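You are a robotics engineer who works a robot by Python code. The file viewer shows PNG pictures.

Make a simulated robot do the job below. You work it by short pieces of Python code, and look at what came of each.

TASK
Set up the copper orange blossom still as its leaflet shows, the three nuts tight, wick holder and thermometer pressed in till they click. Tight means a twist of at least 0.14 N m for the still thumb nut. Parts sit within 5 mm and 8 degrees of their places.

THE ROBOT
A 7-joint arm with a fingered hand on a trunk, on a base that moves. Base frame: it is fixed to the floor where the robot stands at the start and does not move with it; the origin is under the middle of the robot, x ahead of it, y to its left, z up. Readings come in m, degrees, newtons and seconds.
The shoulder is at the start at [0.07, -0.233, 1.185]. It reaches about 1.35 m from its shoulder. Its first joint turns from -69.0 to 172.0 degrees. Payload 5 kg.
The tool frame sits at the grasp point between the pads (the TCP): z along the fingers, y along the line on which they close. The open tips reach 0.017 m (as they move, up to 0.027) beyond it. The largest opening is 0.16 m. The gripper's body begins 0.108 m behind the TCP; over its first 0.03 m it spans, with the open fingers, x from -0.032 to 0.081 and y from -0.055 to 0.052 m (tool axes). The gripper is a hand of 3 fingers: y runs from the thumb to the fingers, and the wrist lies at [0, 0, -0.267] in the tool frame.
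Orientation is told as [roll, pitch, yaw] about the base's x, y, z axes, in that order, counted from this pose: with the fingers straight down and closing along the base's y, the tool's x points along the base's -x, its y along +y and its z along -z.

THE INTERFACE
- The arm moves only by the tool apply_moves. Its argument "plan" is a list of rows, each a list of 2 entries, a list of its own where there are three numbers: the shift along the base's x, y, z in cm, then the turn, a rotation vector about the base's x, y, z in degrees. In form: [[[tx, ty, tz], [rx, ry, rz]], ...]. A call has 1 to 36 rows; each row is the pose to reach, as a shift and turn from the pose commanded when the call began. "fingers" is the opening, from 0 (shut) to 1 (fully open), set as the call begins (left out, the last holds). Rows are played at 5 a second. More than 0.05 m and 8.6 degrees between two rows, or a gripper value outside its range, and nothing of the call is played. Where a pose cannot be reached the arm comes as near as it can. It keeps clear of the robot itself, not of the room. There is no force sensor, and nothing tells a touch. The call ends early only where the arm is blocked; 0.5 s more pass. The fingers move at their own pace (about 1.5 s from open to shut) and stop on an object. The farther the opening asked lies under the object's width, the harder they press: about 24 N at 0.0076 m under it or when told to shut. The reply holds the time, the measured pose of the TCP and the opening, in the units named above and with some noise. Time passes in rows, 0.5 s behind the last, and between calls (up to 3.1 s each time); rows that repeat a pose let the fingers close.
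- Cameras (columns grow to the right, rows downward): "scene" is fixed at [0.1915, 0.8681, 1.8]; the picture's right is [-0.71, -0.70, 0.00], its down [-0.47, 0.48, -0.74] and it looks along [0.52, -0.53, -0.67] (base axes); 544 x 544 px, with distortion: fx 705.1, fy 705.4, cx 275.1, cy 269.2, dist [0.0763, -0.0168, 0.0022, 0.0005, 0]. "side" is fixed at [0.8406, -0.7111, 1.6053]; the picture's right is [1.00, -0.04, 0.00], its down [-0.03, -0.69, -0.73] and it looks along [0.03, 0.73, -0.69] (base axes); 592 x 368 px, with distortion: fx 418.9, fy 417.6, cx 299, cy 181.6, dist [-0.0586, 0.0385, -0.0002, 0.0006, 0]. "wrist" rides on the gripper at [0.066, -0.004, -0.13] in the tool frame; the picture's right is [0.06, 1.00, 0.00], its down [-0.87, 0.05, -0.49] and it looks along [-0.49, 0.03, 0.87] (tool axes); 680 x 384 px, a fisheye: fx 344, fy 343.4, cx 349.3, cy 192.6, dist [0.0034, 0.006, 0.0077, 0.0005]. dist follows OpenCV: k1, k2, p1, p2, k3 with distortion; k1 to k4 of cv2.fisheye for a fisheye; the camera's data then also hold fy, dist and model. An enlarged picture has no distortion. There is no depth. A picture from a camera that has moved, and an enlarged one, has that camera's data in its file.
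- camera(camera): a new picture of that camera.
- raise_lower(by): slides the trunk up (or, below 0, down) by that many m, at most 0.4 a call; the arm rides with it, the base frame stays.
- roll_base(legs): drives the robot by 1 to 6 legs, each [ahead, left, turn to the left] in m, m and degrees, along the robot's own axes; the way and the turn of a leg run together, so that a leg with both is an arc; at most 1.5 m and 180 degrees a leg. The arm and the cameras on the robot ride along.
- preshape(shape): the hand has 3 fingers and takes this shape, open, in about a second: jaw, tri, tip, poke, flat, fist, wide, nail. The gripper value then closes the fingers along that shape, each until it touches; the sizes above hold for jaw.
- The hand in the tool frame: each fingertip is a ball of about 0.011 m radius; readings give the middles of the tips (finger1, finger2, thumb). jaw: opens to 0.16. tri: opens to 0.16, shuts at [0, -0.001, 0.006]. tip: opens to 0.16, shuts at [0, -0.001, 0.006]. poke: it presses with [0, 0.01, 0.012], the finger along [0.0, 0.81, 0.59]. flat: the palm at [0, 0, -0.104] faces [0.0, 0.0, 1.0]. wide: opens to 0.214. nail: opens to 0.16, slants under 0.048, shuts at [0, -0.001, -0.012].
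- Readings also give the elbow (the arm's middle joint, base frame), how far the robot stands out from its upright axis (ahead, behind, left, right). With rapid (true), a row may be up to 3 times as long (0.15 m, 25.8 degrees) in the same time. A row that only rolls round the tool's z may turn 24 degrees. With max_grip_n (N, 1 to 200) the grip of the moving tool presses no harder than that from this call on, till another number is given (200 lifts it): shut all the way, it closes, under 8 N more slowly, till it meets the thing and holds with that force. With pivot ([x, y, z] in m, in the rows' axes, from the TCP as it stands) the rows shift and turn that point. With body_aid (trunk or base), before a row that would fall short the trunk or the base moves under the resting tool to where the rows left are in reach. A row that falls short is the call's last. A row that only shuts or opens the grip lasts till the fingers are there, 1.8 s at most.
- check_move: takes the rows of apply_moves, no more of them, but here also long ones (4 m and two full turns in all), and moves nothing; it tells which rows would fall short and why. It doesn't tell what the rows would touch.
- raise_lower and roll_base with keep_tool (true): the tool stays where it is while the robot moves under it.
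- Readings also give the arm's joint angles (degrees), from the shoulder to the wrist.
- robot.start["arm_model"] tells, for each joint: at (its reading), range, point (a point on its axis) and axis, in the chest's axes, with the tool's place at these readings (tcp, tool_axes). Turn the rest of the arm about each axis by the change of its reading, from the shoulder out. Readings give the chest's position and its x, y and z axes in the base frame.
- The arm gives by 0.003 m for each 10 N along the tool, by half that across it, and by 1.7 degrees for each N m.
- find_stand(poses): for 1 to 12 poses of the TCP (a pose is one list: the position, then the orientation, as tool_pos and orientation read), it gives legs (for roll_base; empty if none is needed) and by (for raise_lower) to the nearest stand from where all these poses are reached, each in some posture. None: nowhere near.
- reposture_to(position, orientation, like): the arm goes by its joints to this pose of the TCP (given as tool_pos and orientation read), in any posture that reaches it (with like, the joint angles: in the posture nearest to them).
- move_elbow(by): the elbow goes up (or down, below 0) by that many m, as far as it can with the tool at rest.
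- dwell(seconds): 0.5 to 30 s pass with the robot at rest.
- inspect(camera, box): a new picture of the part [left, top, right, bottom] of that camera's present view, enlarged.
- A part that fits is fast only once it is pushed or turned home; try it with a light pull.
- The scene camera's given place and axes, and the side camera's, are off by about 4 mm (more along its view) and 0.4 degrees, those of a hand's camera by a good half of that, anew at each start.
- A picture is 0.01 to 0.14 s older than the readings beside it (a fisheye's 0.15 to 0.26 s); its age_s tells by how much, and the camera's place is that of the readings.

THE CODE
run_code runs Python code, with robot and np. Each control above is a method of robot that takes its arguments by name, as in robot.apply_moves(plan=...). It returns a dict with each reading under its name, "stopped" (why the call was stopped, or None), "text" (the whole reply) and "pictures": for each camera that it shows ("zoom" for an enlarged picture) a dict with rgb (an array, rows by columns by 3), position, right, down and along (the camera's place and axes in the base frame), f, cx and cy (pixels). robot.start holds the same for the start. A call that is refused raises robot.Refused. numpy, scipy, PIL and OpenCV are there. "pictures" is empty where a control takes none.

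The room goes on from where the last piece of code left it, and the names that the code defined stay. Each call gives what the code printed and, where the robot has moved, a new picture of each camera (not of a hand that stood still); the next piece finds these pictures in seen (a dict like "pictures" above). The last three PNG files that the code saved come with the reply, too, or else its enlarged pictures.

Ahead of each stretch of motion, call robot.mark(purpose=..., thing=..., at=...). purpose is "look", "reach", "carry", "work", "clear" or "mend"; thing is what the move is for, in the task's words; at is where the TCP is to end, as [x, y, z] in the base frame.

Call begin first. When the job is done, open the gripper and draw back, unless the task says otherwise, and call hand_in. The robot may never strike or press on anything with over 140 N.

Request:
begin()

```text
The code runs in /workdir/runs/start0.
time: 0.0
tool_pos: [0.4468, 0.3804, 1.085]
orientation: [0.0, 0.1, 0.1]
opening: 0.16
shape: jaw
fingertips: [[0.0155, 0.0902, 0.0069], [-0.0147, 0.09, 0.0062], [0.0001, -0.0915, 0.0054]]
joint angles: [132.2, -14.9, -94.4, 98.0, -66.4, 37.6, 119.4]
elbow: [0.4658, -0.0507, 1.5416]
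trunk travel left (down, up): [-0.575, 0.365]
robot x, y, heading: [-0.0002, -0.0, -0.2]
stands out: [0.567, 0.28, 0.483, 0.318]
chest position: [0.0045, 0.0008, 1.1844]
chest axes: [[1.0, 0.0, -0.0035], [0.0, 1.0, -0.0002], [0.0035, 0.0002, 1.0]]
at 0 s; pictures: scene, wrist, side
```

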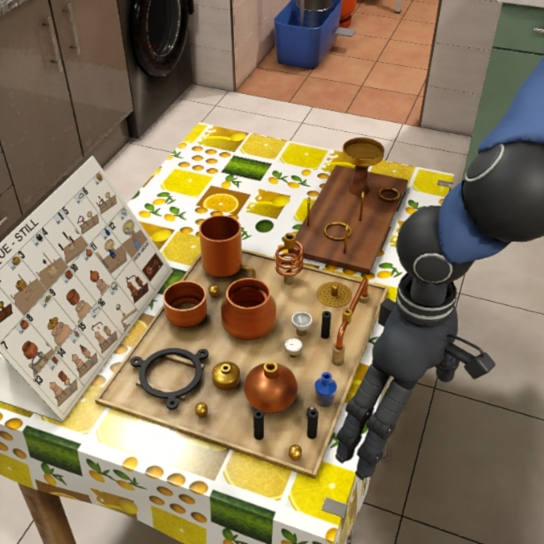

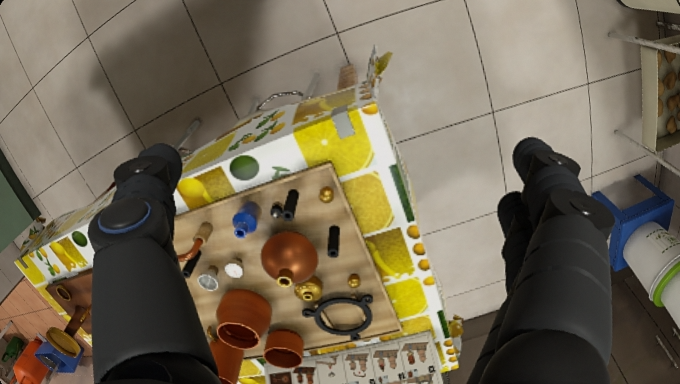

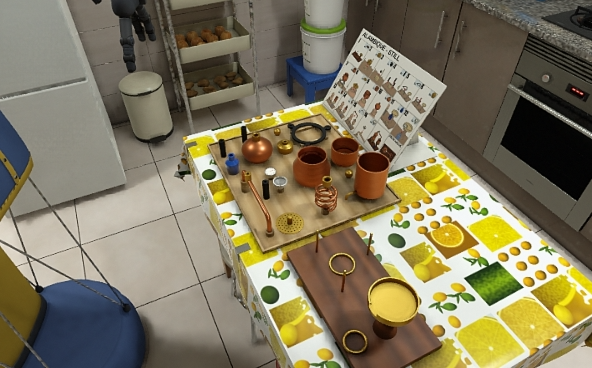

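```python
from PIL import Image
print(robot.start.keys())
print(robot.start['arm_model'])
for k,v in robot.start['pictures'].items():
    print(k,{a:(b if a!='rgb' else b.shape) for a,b in v.items()})
r=robot.inspect(camera='scene',box=[0,150,180,430])
print(r['text'])
z=r['pictures']['zoom']
print({a:(b if a!='rgb' else b.shape) for a,b in z.items()})
Image.fromarray(z['rgb']).save('a.png')
r=robot.inspect(camera='side',box=[315,20,455,175])
z=r['pictures']['zoom']
print({a:(b if a!='rgb' else b.shape) for a,b in z.items()})
Image.fromarray(z['rgb']).save('b.png')
```

```text
dict_keys(['stopped', 'text', 'time', 'tool_pos', 'orientation', 'opening', 'shape', 'fingertips', 'joint angles', 'elbow', 'trunk travel left (down, up)', 'robot x, y, heading', 'stands out', 'chest position', 'chest axes', 'pictures', 'arm_model'])
{'at': [132.24, -14.93, -94.45, 97.96, -66.4, 37.56, 119.35], 'range': [[-66.0, 170.0], [-23.0, 147.0], [-147.0, 147.0], [2.0, 144.0], [-84.0, 84.0], [-115.0, 115.0], [-172.0, 172.0]], 'point': [[0.0658, -0.1455, 0.0007], [0.0658, -0.2334, 0.0007], [0.186, -0.19, 0.1106], [0.4611, -0.0524, 0.3583], [0.3875, 0.3518, 0.2463], [0.438, 0.38, 0.1719], [0.4383, 0.38, 0.1169]], 'axis': [[0.0, -1.0, -0.0002], [0.6749, 0.0001, -0.738], [0.713, 0.2576, 0.6521], [-0.6876, 0.0748, 0.7222], [0.6872, 0.3885, 0.6139], [-0.4903, 0.8716, -0.0027], [0.0061, 0.0003, -1.0]], 'slides': [False, False, False, False, False, False, False], 'tcp': [0.4396, 0.38, -0.0948], 'tool_axes': [[-1.0, -0.0002, -0.0061], [-0.0002, 1.0, 0.0003], [0.0061, 0.0003, -1.0]]}
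scene {'position': array([0.1915, 0.8681, 1.8   ]), 'right': array([-0.7115, -0.7027,  0.    ]), 'down': array([-0.4701,  0.476 , -0.7433]), 'along': array([ 0.5223, -0.5289, -0.669 ]), 'f': 705.1, 'cx': 275.1, 'cy': 269.2, 'fy': 705.4, 'dist': array([ 0.0763, -0.0168,  0.0022,  0.0005,  0.    ]), 'model': 'radial', 'age_s': 0.125, 'rgb': (544, 544, 3)}
wrist {'position': array([0.3809, 0.3773, 1.2165]), 'right': array([-0.0632,  0.998 , -0.0014]), 'down': array([0.8698, 0.0557, 0.4902]), 'along': array([ 0.4894,  0.0298, -0.8716]), 'f': 344.0, 'cx': 349.3, 'cy': 192.6, 'fy': 343.4, 'dist': array([0.0034, 0.006 , 0.0077, 0.0005]), 'model': 'fisheye', 'age_s': 0.187, 'rgb': (384, 680, 3)}
side {'position': array([ 0.8406, -0.7111,  1.6053]), 'right': array([ 0.9991, -0.0419,  0.    ]), 'down': array([-0.0288, -0.6862, -0.7268]), 'along': array([ 0.0305,  0.7262, -0.6868]), 'f': 418.9, 'cx': 299.0, 'cy': 181.6, 'fy': 417.6, 'dist': array([-0.0586,  0.0385, -0.0002,  0.0006,  0.    ]), 'model': 'radial', 'age_s': 0.117, 'rgb': (368, 592, 3)}
1.95 times; it has an f, cx and cy of its own
{'position': array([0.1915, 0.8681, 1.8   ]), 'right': array([-0.7115, -0.7027,  0.    ]), 'down': array([-0.4701,  0.476 , -0.7433]), 'along': array([ 0.5223, -0.5289, -0.669 ]), 'f': 1376.9, 'cx': 531.8, 'cy': 232.1, 'age_s': 0.125, 'rgb': (544, 544, 3)}
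{'position': array([ 0.8406, -0.7111,  1.6053]), 'right': array([ 0.9991, -0.0419,  0.    ]), 'down': array([-0.0288, -0.6862, -0.7268]), 'along': array([ 0.0305,  0.7262, -0.6868]), 'f': 991.4, 'cx': 89.9, 'cy': 388.8, 'age_s': 0.117, 'rgb': (373, 592, 3)}
at 0 s; pictures: a.png, b.png
```

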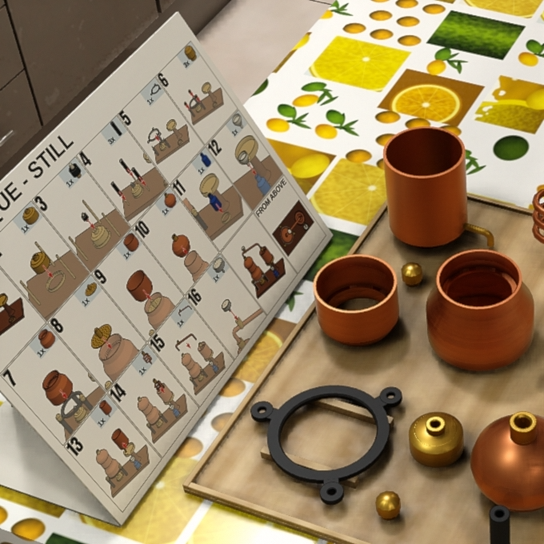

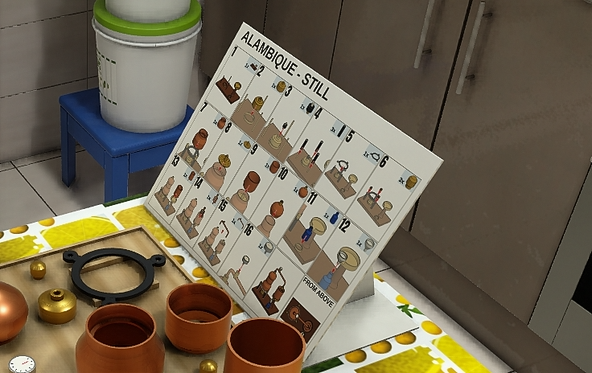

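```python
import cv2
def zoom(cam,box,name=None):
    r=robot.inspect(camera=cam,box=[int(b) for b in box])
    z=r['pictures']['zoom']
    if name: Image.fromarray(z['rgb']).save(name)
    return z
def proj(c,P):
    P=np.atleast_2d(np.array(P,float))
    d=P-np.array(c['position'])
    x=d@np.array(c['right']);y=d@np.array(c['down']);z=d@np.array(c['along'])
    x=x/z;y=y/z
    fy=c.get('fy',c['f'])
    m=c.get('model')
    if m=='radial':
        k1,k2,p1,p2,k3=c['dist'];r2=x*x+y*y
        s=1+k1*r2+k2*r2**2+k3*r2**3
        x,y=x*s+2*p1*x*y+p2*(r2+2*x*x), y*s+p1*(r2+2*y*y)+2*p2*x*y
    elif m=='fisheye':
        k=c['dist'];r=np.sqrt(x*x+y*y)+1e-12;t=np.arctan(r)
        td=t*(1+k[0]*t**2+k[1]*t**4+k[2]*t**6+k[3]*t**8)
        x,y=x*td/r,y*td/r
    return np.stack([c['f']*x+c['cx'],fy*y+c['cy']],1)
def ray(c,uv):
    u,v=uv
    fy=c.get('fy',c['f'])
    m=c.get('model')
    K=np.array([[c['f'],0,c['cx']],[0,fy,c['cy']],[0,0,1]])
    p=np.array([[[u,v]]],float)
    if m=='radial': x,y=cv2.undistortPoints(p,K,np.array(c['dist']))[0,0]
    elif m=='fisheye': x,y=cv2.fisheye.undistortPoints(p,K,np.array(c['dist']))[0,0]
    else: x,y=(u-c['cx'])/c['f'],(v-c['cy'])/fy
    d=x*np.array(c['right'])+y*np.array(c['down'])+np.array(c['along'])
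    return np.array(c['position'],float),d/np.linalg.norm(d)
def onz(c,uv,z):
    o,d=ray(c,uv);return o+d*(z-o[2])/d[2]
def tri(*obs):
    A=np.zeros((3,3));b=np.zeros(3);R=[]
    for c,uv in obs:
        o,d=ray(c,uv);M=np.eye(3)-np.outer(d,d);A+=M;b+=M@o;R.append((o,M))
    p=np.linalg.solve(A,b)
    return p,[float(np.linalg.norm(M@(p-o))) for o,M in R]
S0=robot.start['pictures']
z1=zoom('scene',[0,230,92,322],'a.png')
z2=zoom('scene',[0,310,100,420],'b.png')
z3=zoom('scene',[60,160,170,330],'c.png')
```

```text
at 0 s; pictures: a.png, b.png, c.png
```

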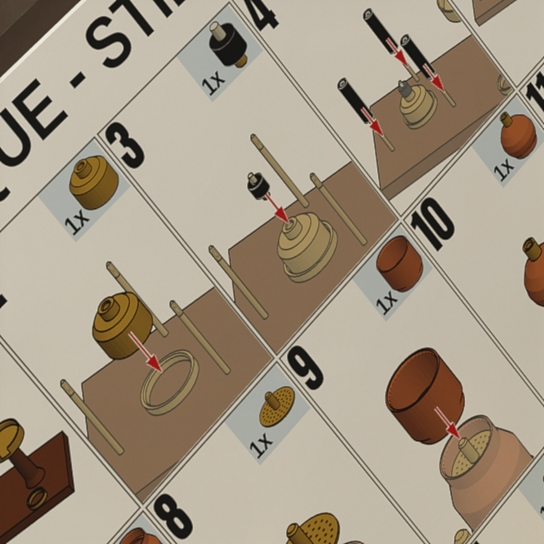

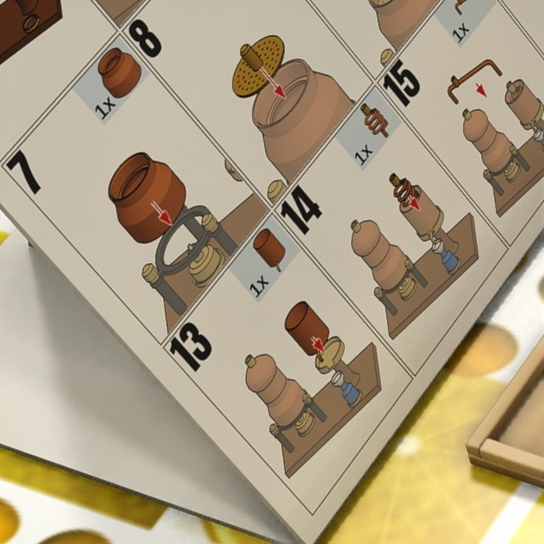

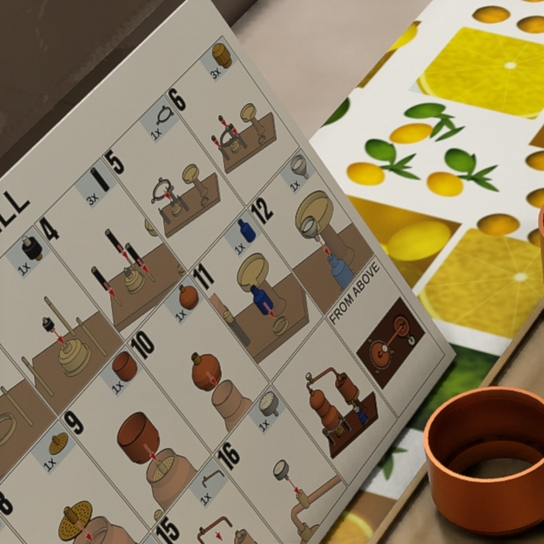

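```python
za=zoom('scene',[0,150,180,430]); zb=zoom('side',[315,20,455,175])
TR,e=tri((za,(176,12)),(zb,(443,160)));print(TR,e)
BL,e=tri((za,(121,523)),(zb,(143,205)));print(BL,e)
BR=onz(za,(333,236),BL[2]);print(BR)
TL=TR+BL-BR;print(TL,proj(zb,TL))
def mosaic(cam,tiles,O,U,V,W,H):
    uu,vv=np.meshgrid((np.arange(W)+.5)/W,(np.arange(H)+.5)/H)
    P=O+uu[...,None]*U+vv[...,None]*V
    out=np.zeros((H,W,3),np.uint8);best=np.full((H,W),-1e9)
    for t in tiles:
        p=proj(t,P.reshape(-1,3)).reshape(H,W,2).astype(np.float32)
        h,w=t['rgb'].shape[:2]
        m=np.minimum(np.minimum(p[...,0],w-1-p[...,0]),np.minimum(p[...,1],h-1-p[...,1]))
        im=cv2.remap(t['rgb'],p[...,0],p[...,1],cv2.INTER_CUBIC)
        s=(m>best)&(m>0);out[s]=im[s];best[s]=m[s]
    return out
tiles=[zoom('scene',[x,y,x+90,y+90]) for x in (0,45,90) for y in (150,210,270,335)]
L=mosaic('scene',tiles,TL,TR-TL,BL-TL,2100,1500)
Image.fromarray(L[150:,:1100]).save('a.png');Image.fromarray(L[150:,1000:]).save('b.png')
```

```text
[1.28736759 0.27182703 1.02266258] [0.00469595274341292, 0.004695952743412944]
[0.98180878 0.59300155 0.76349691] [0.00560888336431068, 0.00560888336431053]
[1.15478142 0.2100095  0.76349691]
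[1.11439495 0.65481908 1.02266258] [[243.03524772  19.46423349]]
at 0 s; pictures: a.png, b.png
```

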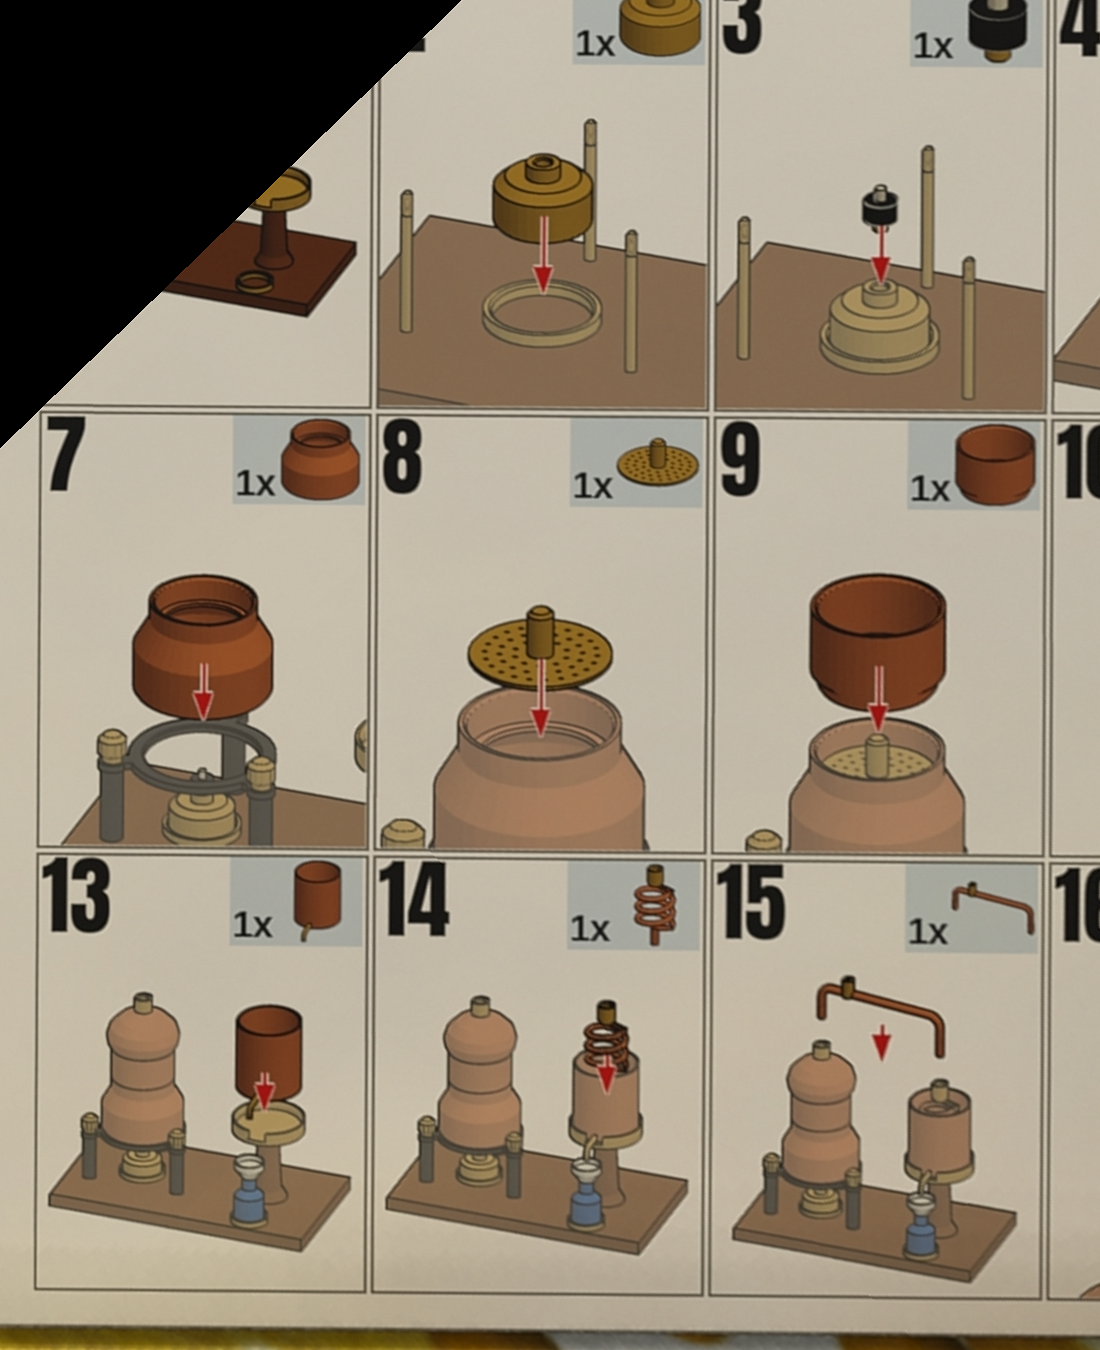

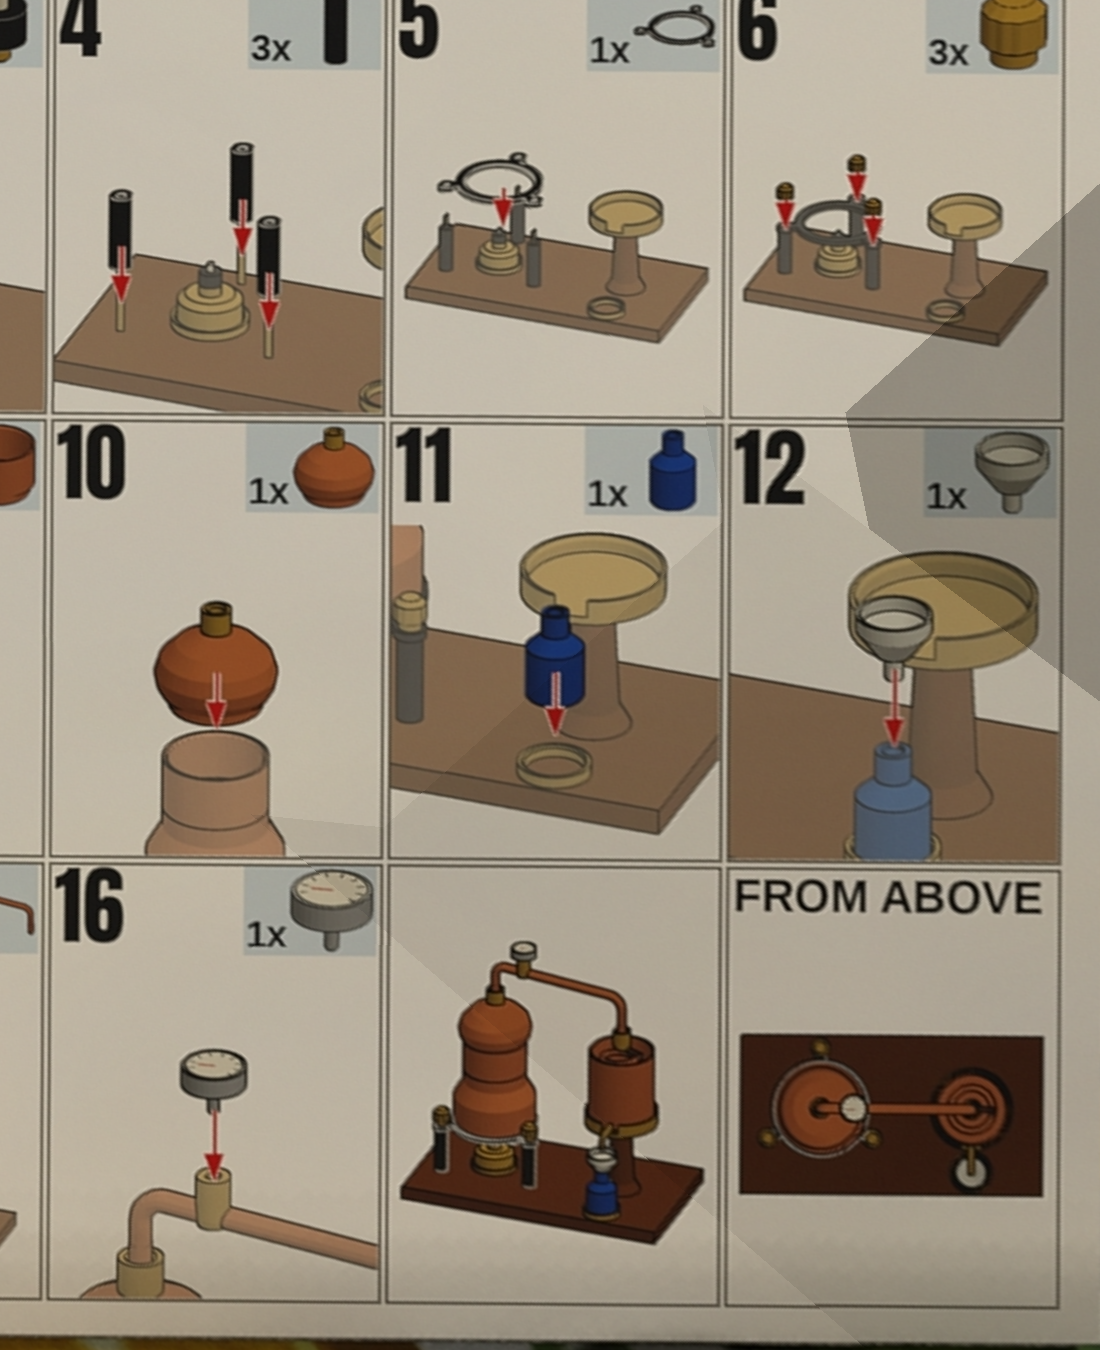

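```python
def stitch(cam,box,scale=6,name=None,step=None):
    # virtual pinhole picture, stitched from sharp enlarged tiles
    c=S0[cam]; h,w=c['rgb'].shape[:2]
    tw,th=w/6,h/6
    l,t,r,b=box
    nx=max(1,int(np.ceil((r-l-tw)/(tw*0.75)))+1);ny=max(1,int(np.ceil((b-t-th)/(th*0.75)))+1)
    xs=np.linspace(l,max(l,r-tw),nx);ys=np.linspace(t,max(t,b-th),ny)
    tl=[zoom(cam,[x,y,x+tw,y+th]) for x in xs for y in ys]
    v={k:tl[0][k] for k in ('position','right','down','along')}
    v['f']=c['f']*scale;v['cx']=0;v['cy']=0
    o,d=ray(c,(l,t));p0=proj(v,o+d)[0];o,d=ray(c,(r,b));p1=proj(v,o+d)[0]
    v['cx']=-p0[0];v['cy']=-p0[1];W,H=(p1-p0).astype(int)
    uu,vv=np.meshgrid(np.arange(W),np.arange(H))
    x=(uu-v['cx'])/v['f'];y=(vv-v['cy'])/v['f']
    out=np.zeros((H,W,3),np.uint8);best=np.full((H,W),-1e9)
    for tt in tl:
        px=(x*tt['f']+tt['cx']).astype(np.float32);py=(y*tt['f']+tt['cy']).astype(np.float32)
        hh,ww=tt['rgb'].shape[:2]
        m=np.minimum(np.minimum(px,ww-1-px),np.minimum(py,hh-1-py))
        im=cv2.remap(tt['rgb'],px,py,cv2.INTER_CUBIC)
        s=(m>best)&(m>0);out[s]=im[s];best[s]=m[s]
    v['rgb']=out
    if name: Image.fromarray(out).save(name)
    return v
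A=stitch('scene',[150,205,390,380],6,'a.png')
B=stitch('scene',[90,330,350,485],6,'b.png')
C=stitch('side',[205,105,405,255],7,'c.png')
print(A['rgb'].shape,B['rgb'].shape,C['rgb'].shape)
```

```text
(1045, 1434, 3) (919, 1549, 3) (1058, 1406, 3)
at 0 s; pictures: a.png, b.png, c.png
```

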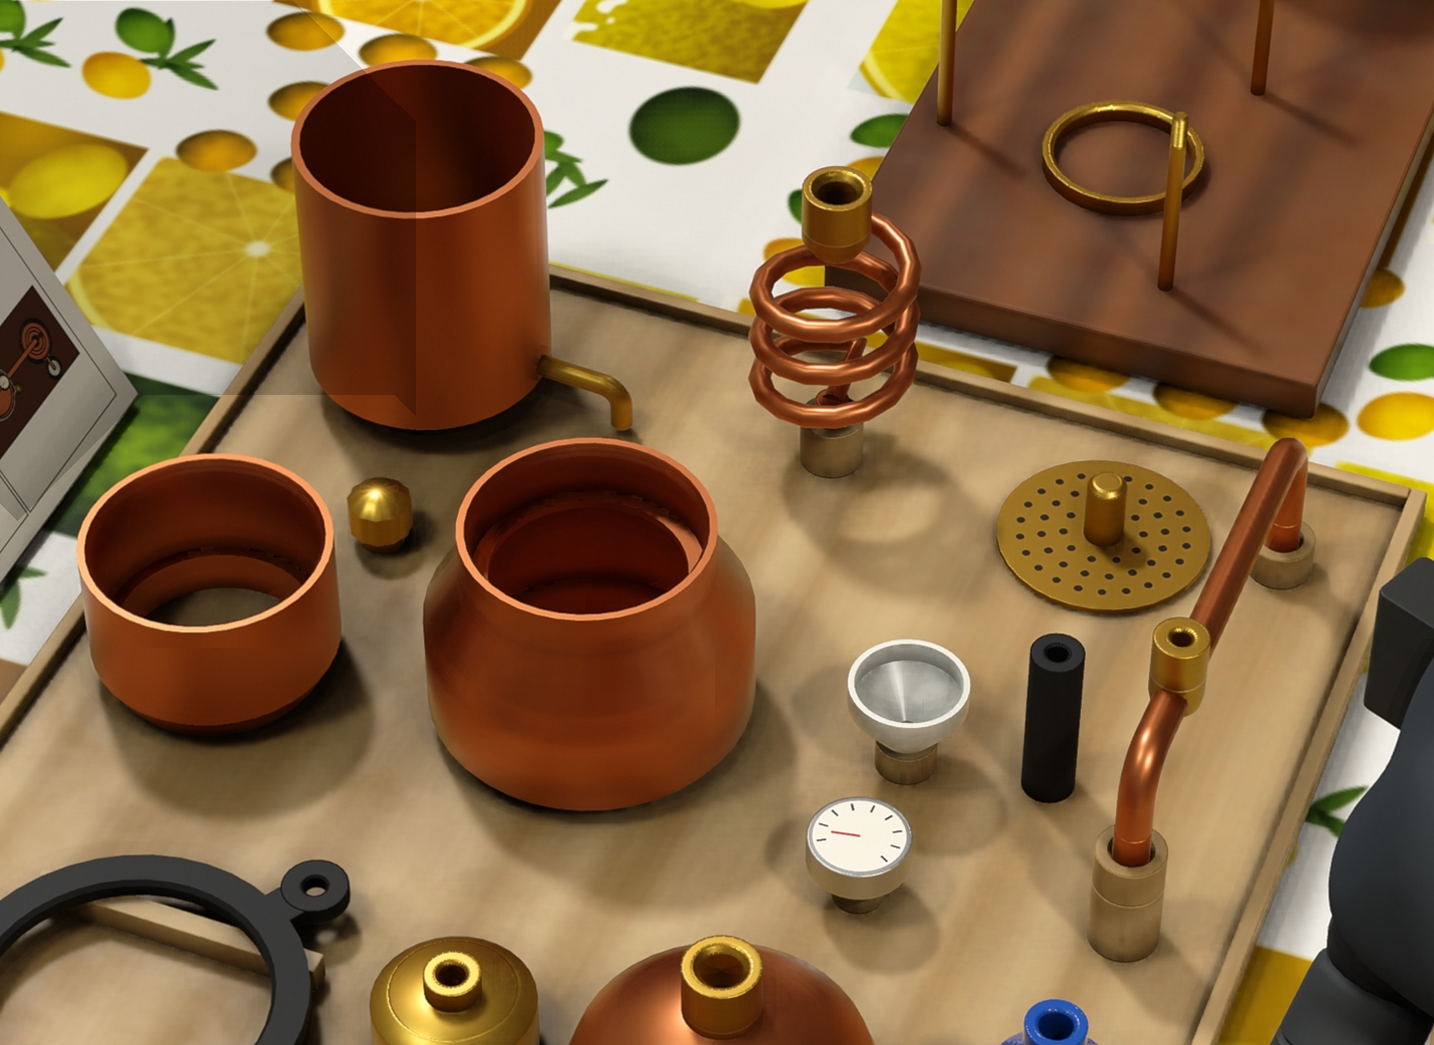

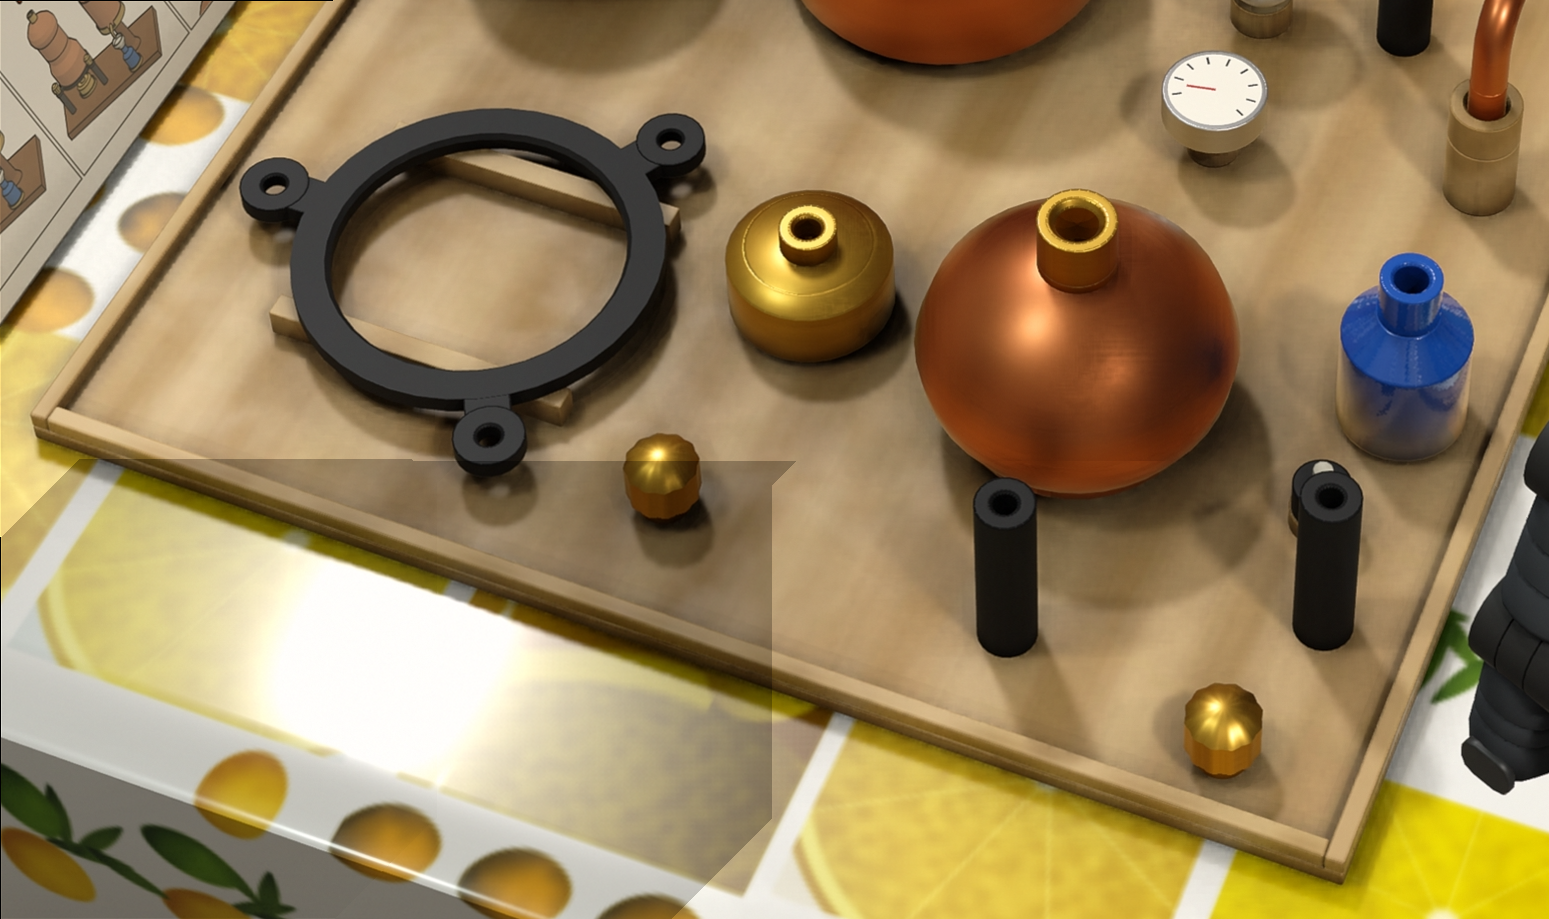

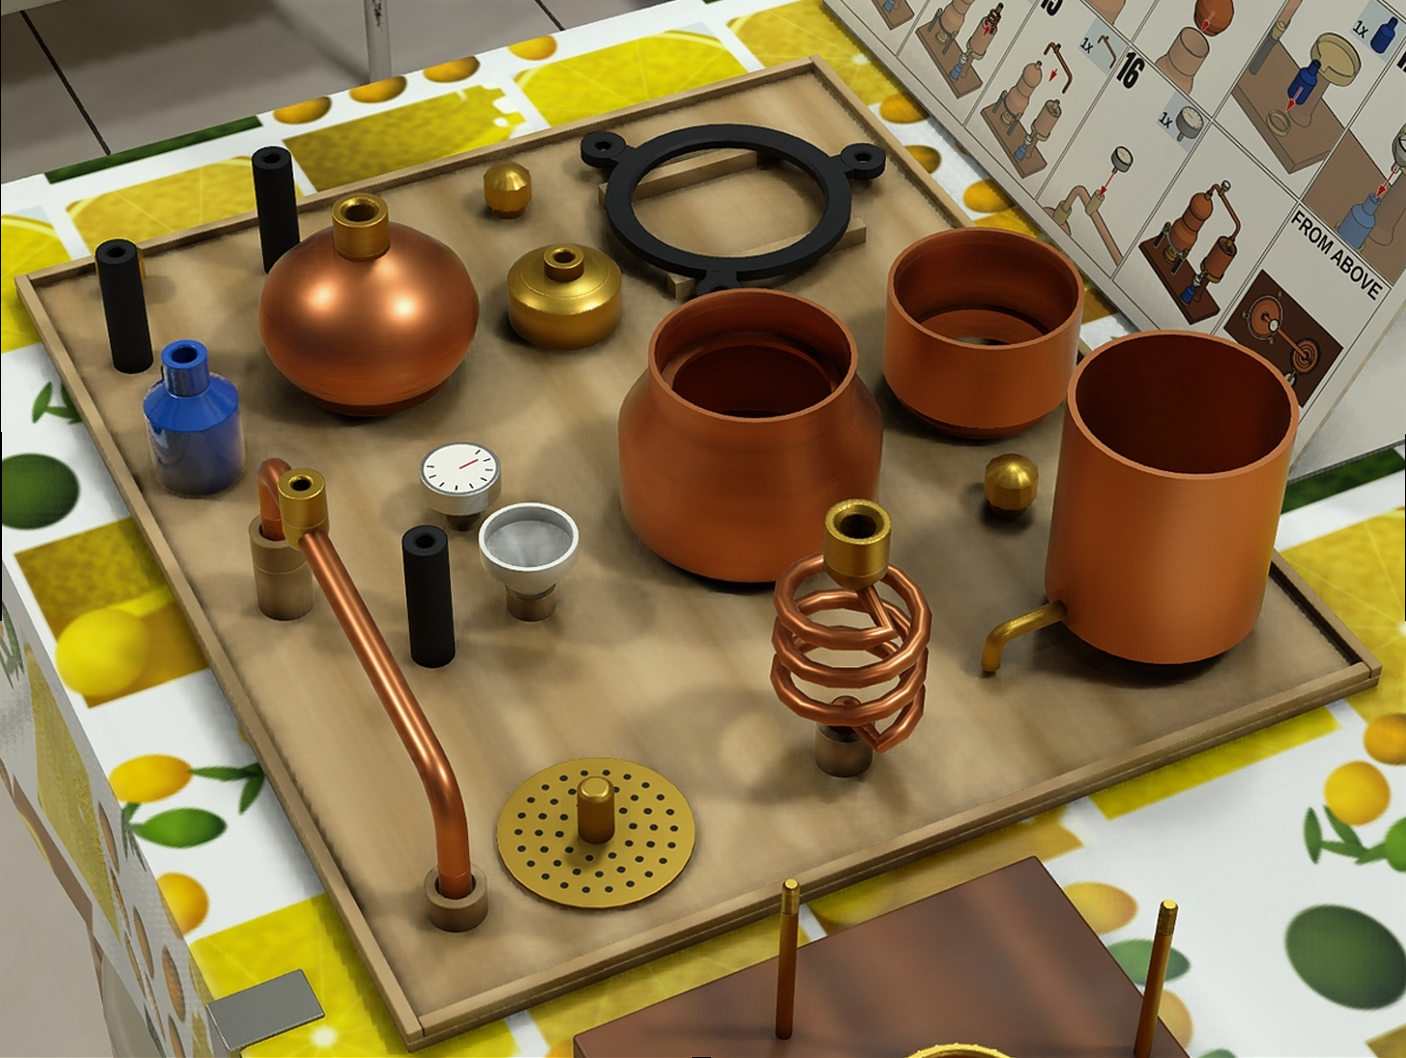

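```python
D=stitch('scene',[285,128,420,285],6,'a.png')
E=stitch('side',[278,220,450,367],7,'b.png')
W0=zoom('wrist',[190,150,410,350],'c.png')
print({a:(b if a!='rgb' else b.shape) for a,b in W0.items()})
```

```text
{'position': array([0.3809, 0.3773, 1.2165]), 'right': array([-0.0632,  0.998 , -0.0014]), 'down': array([0.8698, 0.0557, 0.4902]), 'along': array([ 0.4894,  0.0298, -0.8716]), 'f': 929.8, 'cx': 501.6, 'cy': 154.0, 'age_s': 0.187, 'rgb': (680, 680, 3)}
at 0 s; pictures: a.png, b.png, c.png
```

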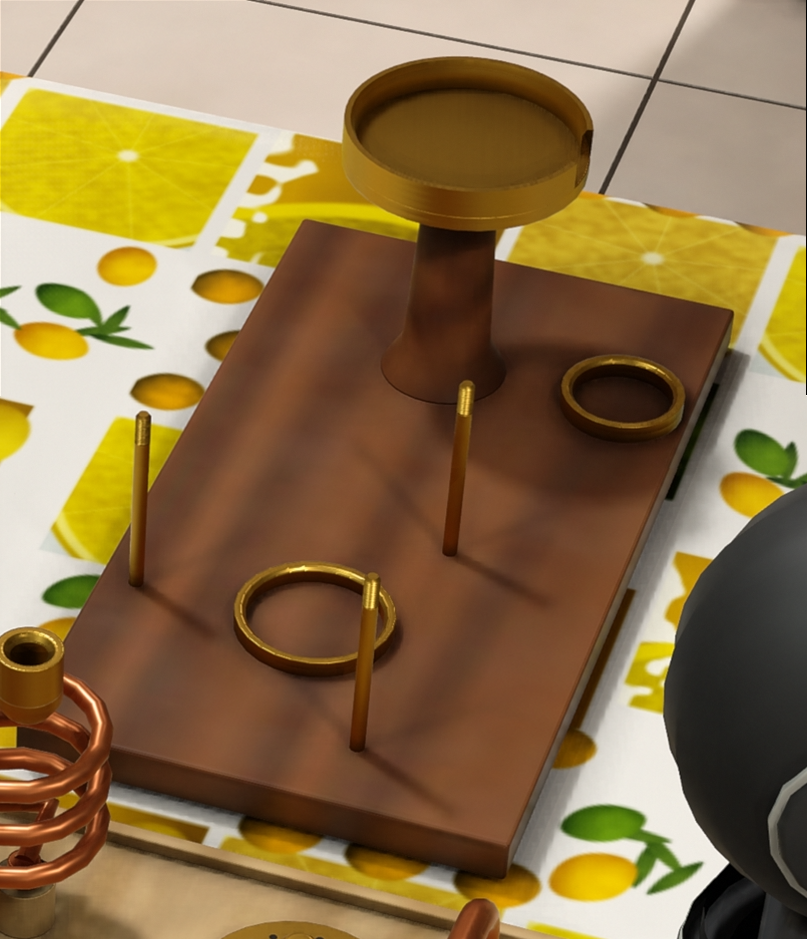

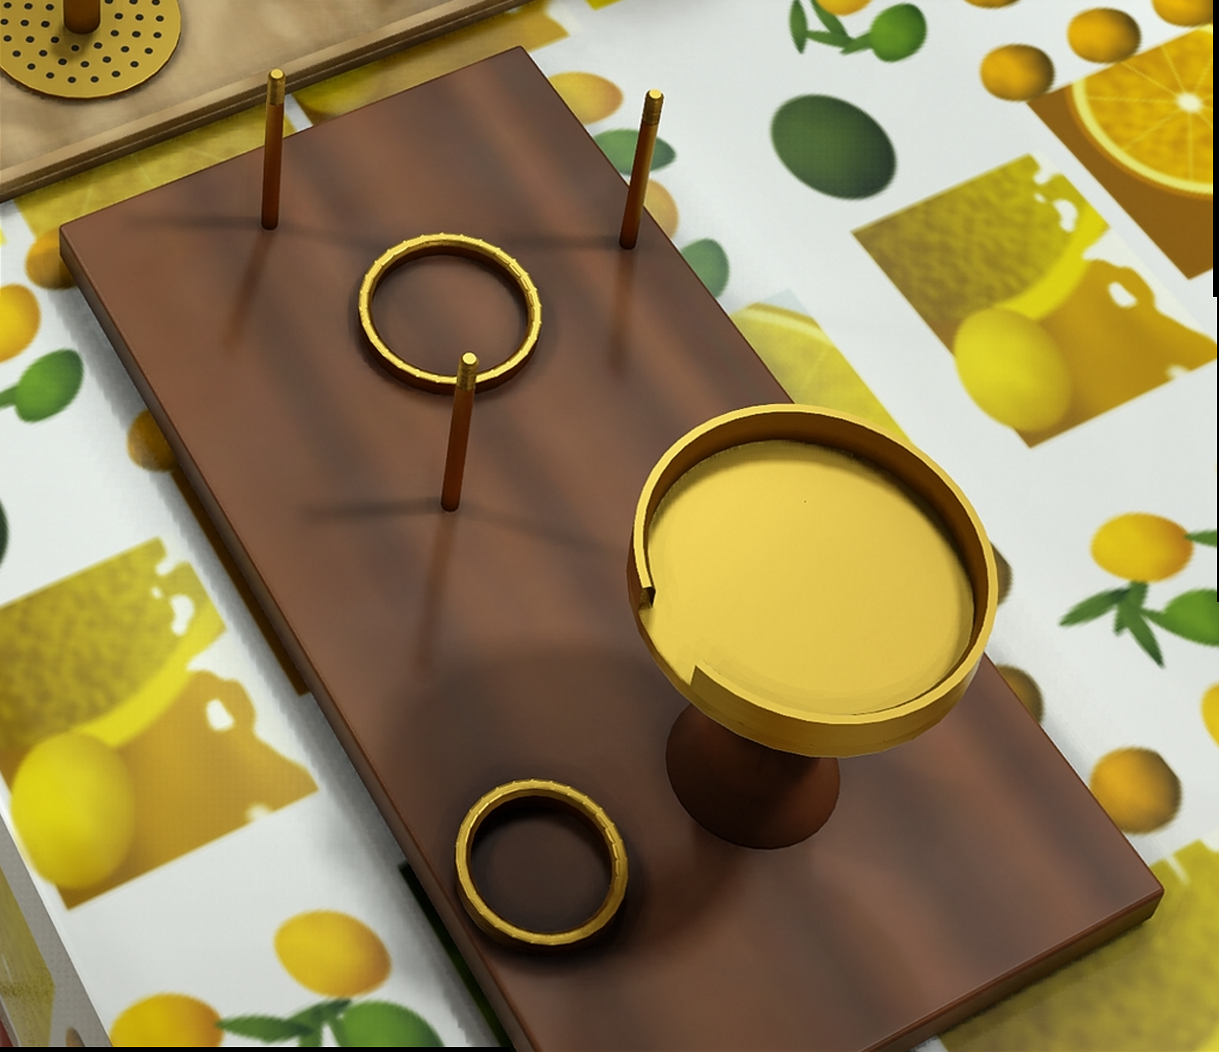

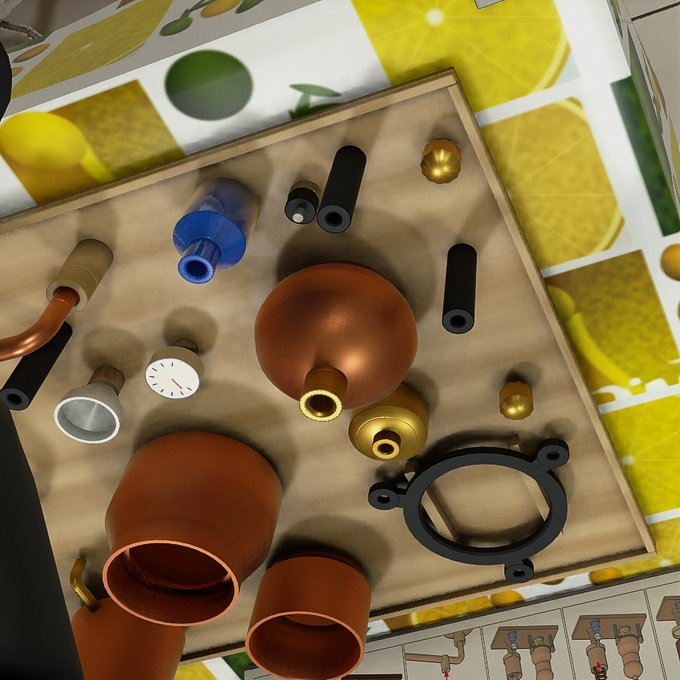

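```python
from scipy.optimize import least_squares
from scipy.spatial.transform import Rotation as Rot
from scipy import ndimage as ndi
picks={
'cooler':[(A,(418,139)),(C,(1184,403))],
'pot':[(A,(586,528)),(C,(753,354)),(W0,(171,583))],
'column':[(A,(206,543)),(C,(986,288)),(W0,(305,646))],
'coil':[(A,(837,187)),(C,(858,520))],
'sieve':[(A,(1107,486)),(C,(595,789))],
'funnel':[(A,(909,683)),(C,(529,537)),(W0,(87,419))],
'thermo':[(A,(859,835)),(C,(460,467)),(W0,(173,378))],
'sl3':[(A,(1057,653)),(C,(425,540)),(W0,(16,399))],
'pipesock':[(A,(1181,637)),(C,(302,484))],
'helmet':[(B,(1077,220)),(C,(360,210)),(W0,(320,403))],
'burner':[(B,(808,228)),(C,(564,256)),(W0,(386,446))],
'bottle':[(B,(1411,277)),(C,(184,353)),(W0,(196,268))],
'ringA':[(B,(489,434)),(C,(603,145)),(W0,(553,453))],
'ringB':[(B,(274,182)),(C,(862,156)),(W0,(519,570))],
'ringC':[(B,(671,138)),(W0,(385,495))],
'sl1':[(B,(1005,502)),(C,(272,158)),(W0,(458,320))],
'sl2':[(B,(1331,496)),(C,(117,251)),(W0,(334,218))],
'rodF':[(D,(143,414)),(E,(654,94))],
'rodR':[(D,(467,384)),(E,(469,358))],
'rodL':[(D,(372,576)),(E,(277,74))],
'seat':[(D,(315,612)),(E,(451,308))],
'bseat':[(D,(623,392)),(E,(541,861))],
'stand':[(D,(468,123)),(E,(815,565))],
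'bc1':[(D,(510,848)),(E,(62,229))],
'bc2':[(D,(306,220)),(E,(1163,889))],
'tc1':[(A,(1425,490)),(C,(410,1035))],
'tc2':[(B,(1343,868)),(C,(15,277)),(W0,(455,68))],
'tc3':[(B,(31,417)),(C,(820,56)),(W0,(657,551))],
'wick':[(B,(1323,465)),(W0,(298,216))],
}
for k,o in picks.items():
    p,e=tri(*o);print(k,p.round(4),np.round(np.array(e)*1000,1))
H1=stitch('scene',[325,300,500,490],5,'a.png')
H2=stitch('side',[105,0,165,80],7,'b.png')
zoom('side',[335,42,385,72],'c.png');
```

```text
cooler [1.0784 0.1295 0.8776] [3.8 3.8]
pot [0.9183 0.2022 0.8436] [6.7 2.1 5.4]
column [1.0245 0.2765 0.8148] [7.3 2.2 6.2]
coil [0.9467 0.0563 0.8896] [3.8 3.8]
sieve [0.85   0.0196 0.7904] [3.8 3.8]
funnel [0.8256 0.1465 0.7984] [6.4 2.  4.9]
thermo [0.7969 0.1999 0.7892] [6.4 1.9 4.9]
sl3 [0.7858 0.1211 0.8227] [6.  2.2 4.3]
pipesock [0.7426 0.1145 0.8613] [3.5 3.5]
helmet [0.7559 0.302  0.8461] [6.3 1.8 5.2]
burner [0.8425 0.3322 0.7947] [6.8 1.8 5.9]
bottle [0.6838 0.2357 0.8252] [5.8 1.9 4.2]
ringA [0.8631 0.4424 0.7756] [7.5 2.2 6.5]
ringB [0.9868 0.4284 0.7753] [8.5 2.5 7.5]
ringC [0.9257 0.3241 0.7618] [6.3 6.3]
sl1 [0.7124 0.3743 0.8225] [5.9 1.8 4.7]
sl2 [0.6489 0.3085 0.8232] [5.4 1.7 3.9]
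rodF [ 1.0363 -0.0999  0.8596] [4.2 4.2]
rodR [ 0.9628 -0.2003  0.8597] [3.8 3.8]
rodL [ 0.9131 -0.0865  0.8592] [3.8 3.8]
seat [ 0.9711 -0.1293  0.7853] [3.9 3.9]
bseat [ 0.9742 -0.3234  0.787 ] [3.9 3.9]
stand [ 1.0432 -0.2948  0.8958] [4.4 4.4]
bc1 [ 0.8399 -0.0849  0.7765] [3. 3.]
bc2 [ 1.1544 -0.3356  0.7795] [4. 4.]
tc1 [ 0.7821 -0.0754  0.77  ] [3.8 3.8]
tc2 [0.589  0.3655 0.7657] [5.9 1.1 5. ]
tc3 [0.9751 0.5311 0.7627] [7.7 2.3 7.3]
wick [0.6818 0.2774 0.7753] [5. 5.]
at 0 s; pictures: a.png, b.png, c.png
```

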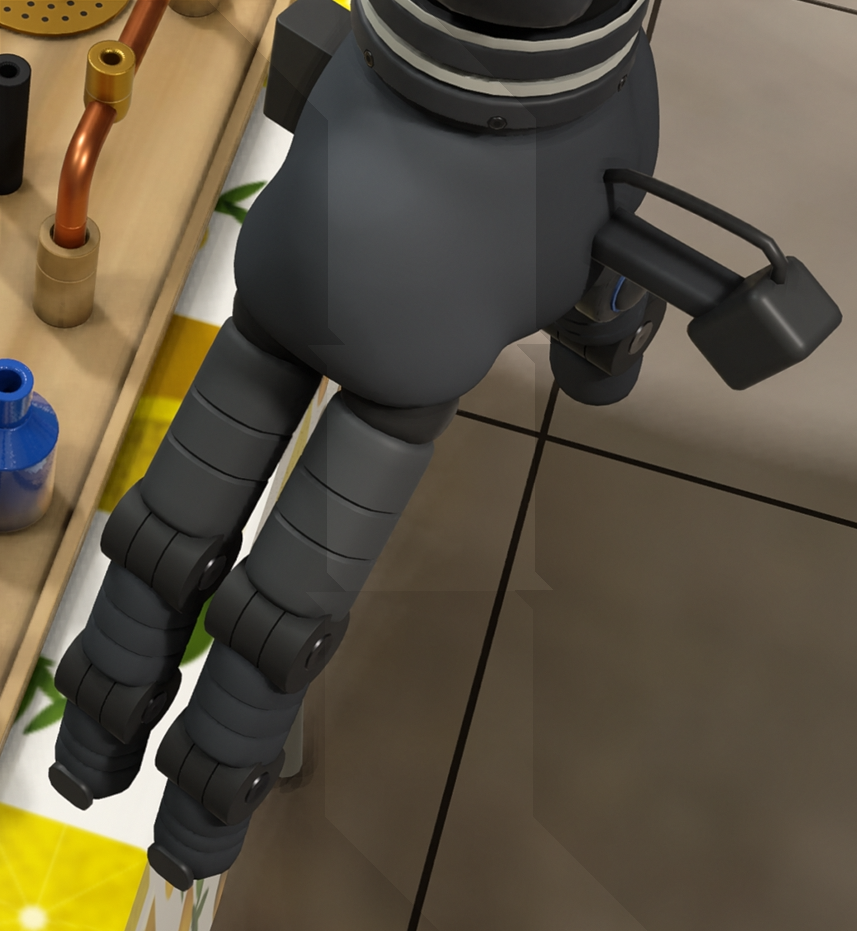

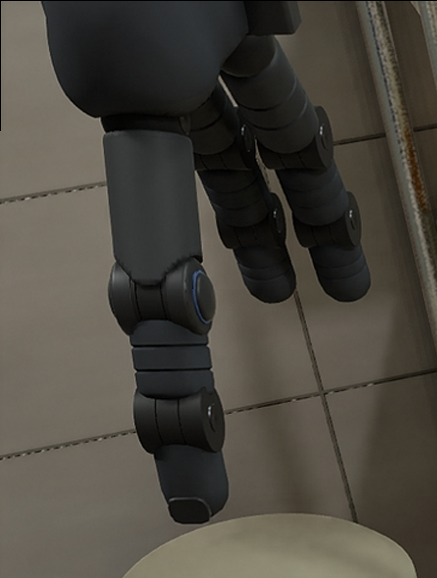

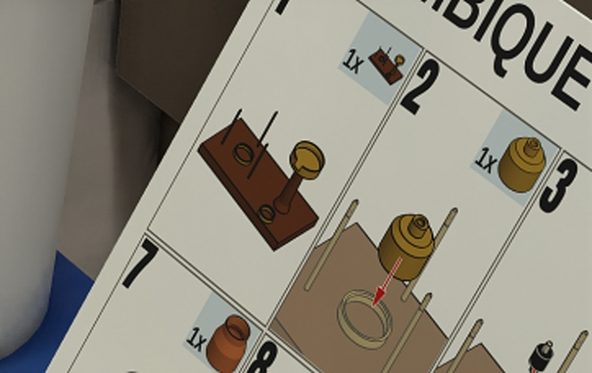

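```python
def bil(img,p):
    return np.stack([ndi.map_coordinates(img[...,k],[p[...,1],p[...,0]],order=1,mode='nearest') for k in range(img.shape[2])],-1)
def circ(c,r,th): return np.array(c)+r*np.stack([np.cos(th),np.sin(th),0*th],-1)
def fitcirc(cam,c,r,win=(5,3,2),arc=None,fixr=False,pol=0,n=120,sig=0.8):
    """horizontal circle at the fixed height c[2]; fits x,y,r to the picture's edges"""
    if '_sm' not in cam: cam['_sm']=np.sqrt(ndi.gaussian_filter(cam['rgb'].astype(np.float32),(sig,sig,0))+8)
    img=cam['_sm']
    c=np.array(c,float)
    th=np.linspace(0,2*np.pi,n,endpoint=False) if arc is None else np.concatenate([np.radians(np.linspace(a,b,max(8,int(n*(b-a)/360)))) for a,b in arc])
    for w in win:
        p=proj(cam,circ(c,r,th));t=proj(cam,circ(c,r,th+1e-3))-p
        nn=np.stack([t[:,1],-t[:,0]],1);nn/=np.linalg.norm(nn,axis=1)[:,None]
        nn*=np.sign(np.sum(nn*(p-proj(cam,c)),1))[:,None]
        s=np.arange(-w-.5,w+.51,.25)
        v=bil(img,p[:,None]+s[None,:,None]*nn[:,None])
        g=v[:,4:]-v[:,:-4];s2=s[2:-2]
        g=np.linalg.norm(g,axis=2) if pol==0 else pol*g.sum(2)
        i=g.argmax(1);wt=np.clip(g.max(1),0,None);wt=np.clip(wt/(np.median(wt)+1e-9),0,1.3)
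        q=p+s2[i][:,None]*nn
        def f(x):
            return wt*np.sum((proj(cam,circ([x[0],x[1],c[2]],r if fixr else x[2],th))-q)*nn,1)
        o=least_squares(f,[c[0],c[1],r],loss='cauchy',f_scale=0.4,x_scale=1e-3)
        c[:2]=o.x[:2]
        if not fixr: r=o.x[2]
    return c,r,float(np.median(np.abs(o.fun)))
def crop(cam,P,half=60,out=240,circs=(),pts=()):
    u,v=proj(cam,P)[0];s=out/(2*half)
    M=np.array([[s,0,out/2-s*u],[0,s,out/2-s*v]])
    im=cv2.warpAffine(cam['rgb'],M,(out,out),flags=cv2.INTER_CUBIC)
    for c,r in circs:
        p=proj(cam,circ(c,r,np.linspace(0,2*np.pi,40)))@M[:,:2].T+M[:,2]
        for q in p: cv2.circle(im,(int(q[0]*16),int(q[1]*16)),12,(0,255,0),-1,cv2.LINE_AA,4)
    for c in pts:
        q=(proj(cam,c)@M[:,:2].T+M[:,2])[0];cv2.drawMarker(im,(int(round(q[0])),int(round(q[1]))),(0,255,255),cv2.MARKER_CROSS,9,1)
    return im
def sheet(ims,cols,name):
    h=max(i.shape[0] for i in ims);w=max(i.shape[1] for i in ims);rows=-(-len(ims)//cols)
    o=np.zeros((rows*h,cols*w,3),np.uint8)
    for k,i in enumerate(ims): o[k//cols*h:k//cols*h+i.shape[0],k%cols*w:k%cols*w+i.shape[1]]=i
    Image.fromarray(o).save(name)
W1=zoom('wrist',[250,170,380,260]);W2=zoom('wrist',[190,230,330,370]);W3=zoom('wrist',[280,260,390,350])
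rad={'cooler':.044,'pot':.0425,'column':.043,'coil':.0065,'funnel':.0195,'thermo':.0165,'sl3':.004,'pipesock':.004,'helmet':.0075,'burner':.0045,'bottle':.005,'ringA':.0115,'ringB':.0115,'ringC':.0115,'sl1':.004,'sl2':.004,'seat':.0315,'bseat':.0255,'stand':.05,'sieve':.0365}
rad.update(coil=.0115,sl3=.009,sl1=.009,sl2=.009,pipesock=.009,helmet=.012,burner=.009,bottle=.0095)
P0={k:tri(*o)[0] for k,o in picks.items()}
fits={};ims=[]
for k,r in rad.items():
    if k=='sieve':continue
    for cam,uv in picks[k]:
        c=onz(cam,uv,P0[k][2])
        c2,r2,e=fitcirc(cam,c,r,win=(4,2.5,1.5))
        fits[k,id(cam)]=(cam,c2,r2,e)
        h=r2*cam['f']/np.linalg.norm(c2-cam['position'])*1.4
        im=crop(cam,c2,h,200,[(c2,r2)]);cv2.putText(im,'%s %.1f'%(k,r2*1e3),(2,12),0,.45,(255,255,255),1);ims.append(im)
sheet(ims,8,'a.png')
```

```text
at 0 s; pictures: a.png
```

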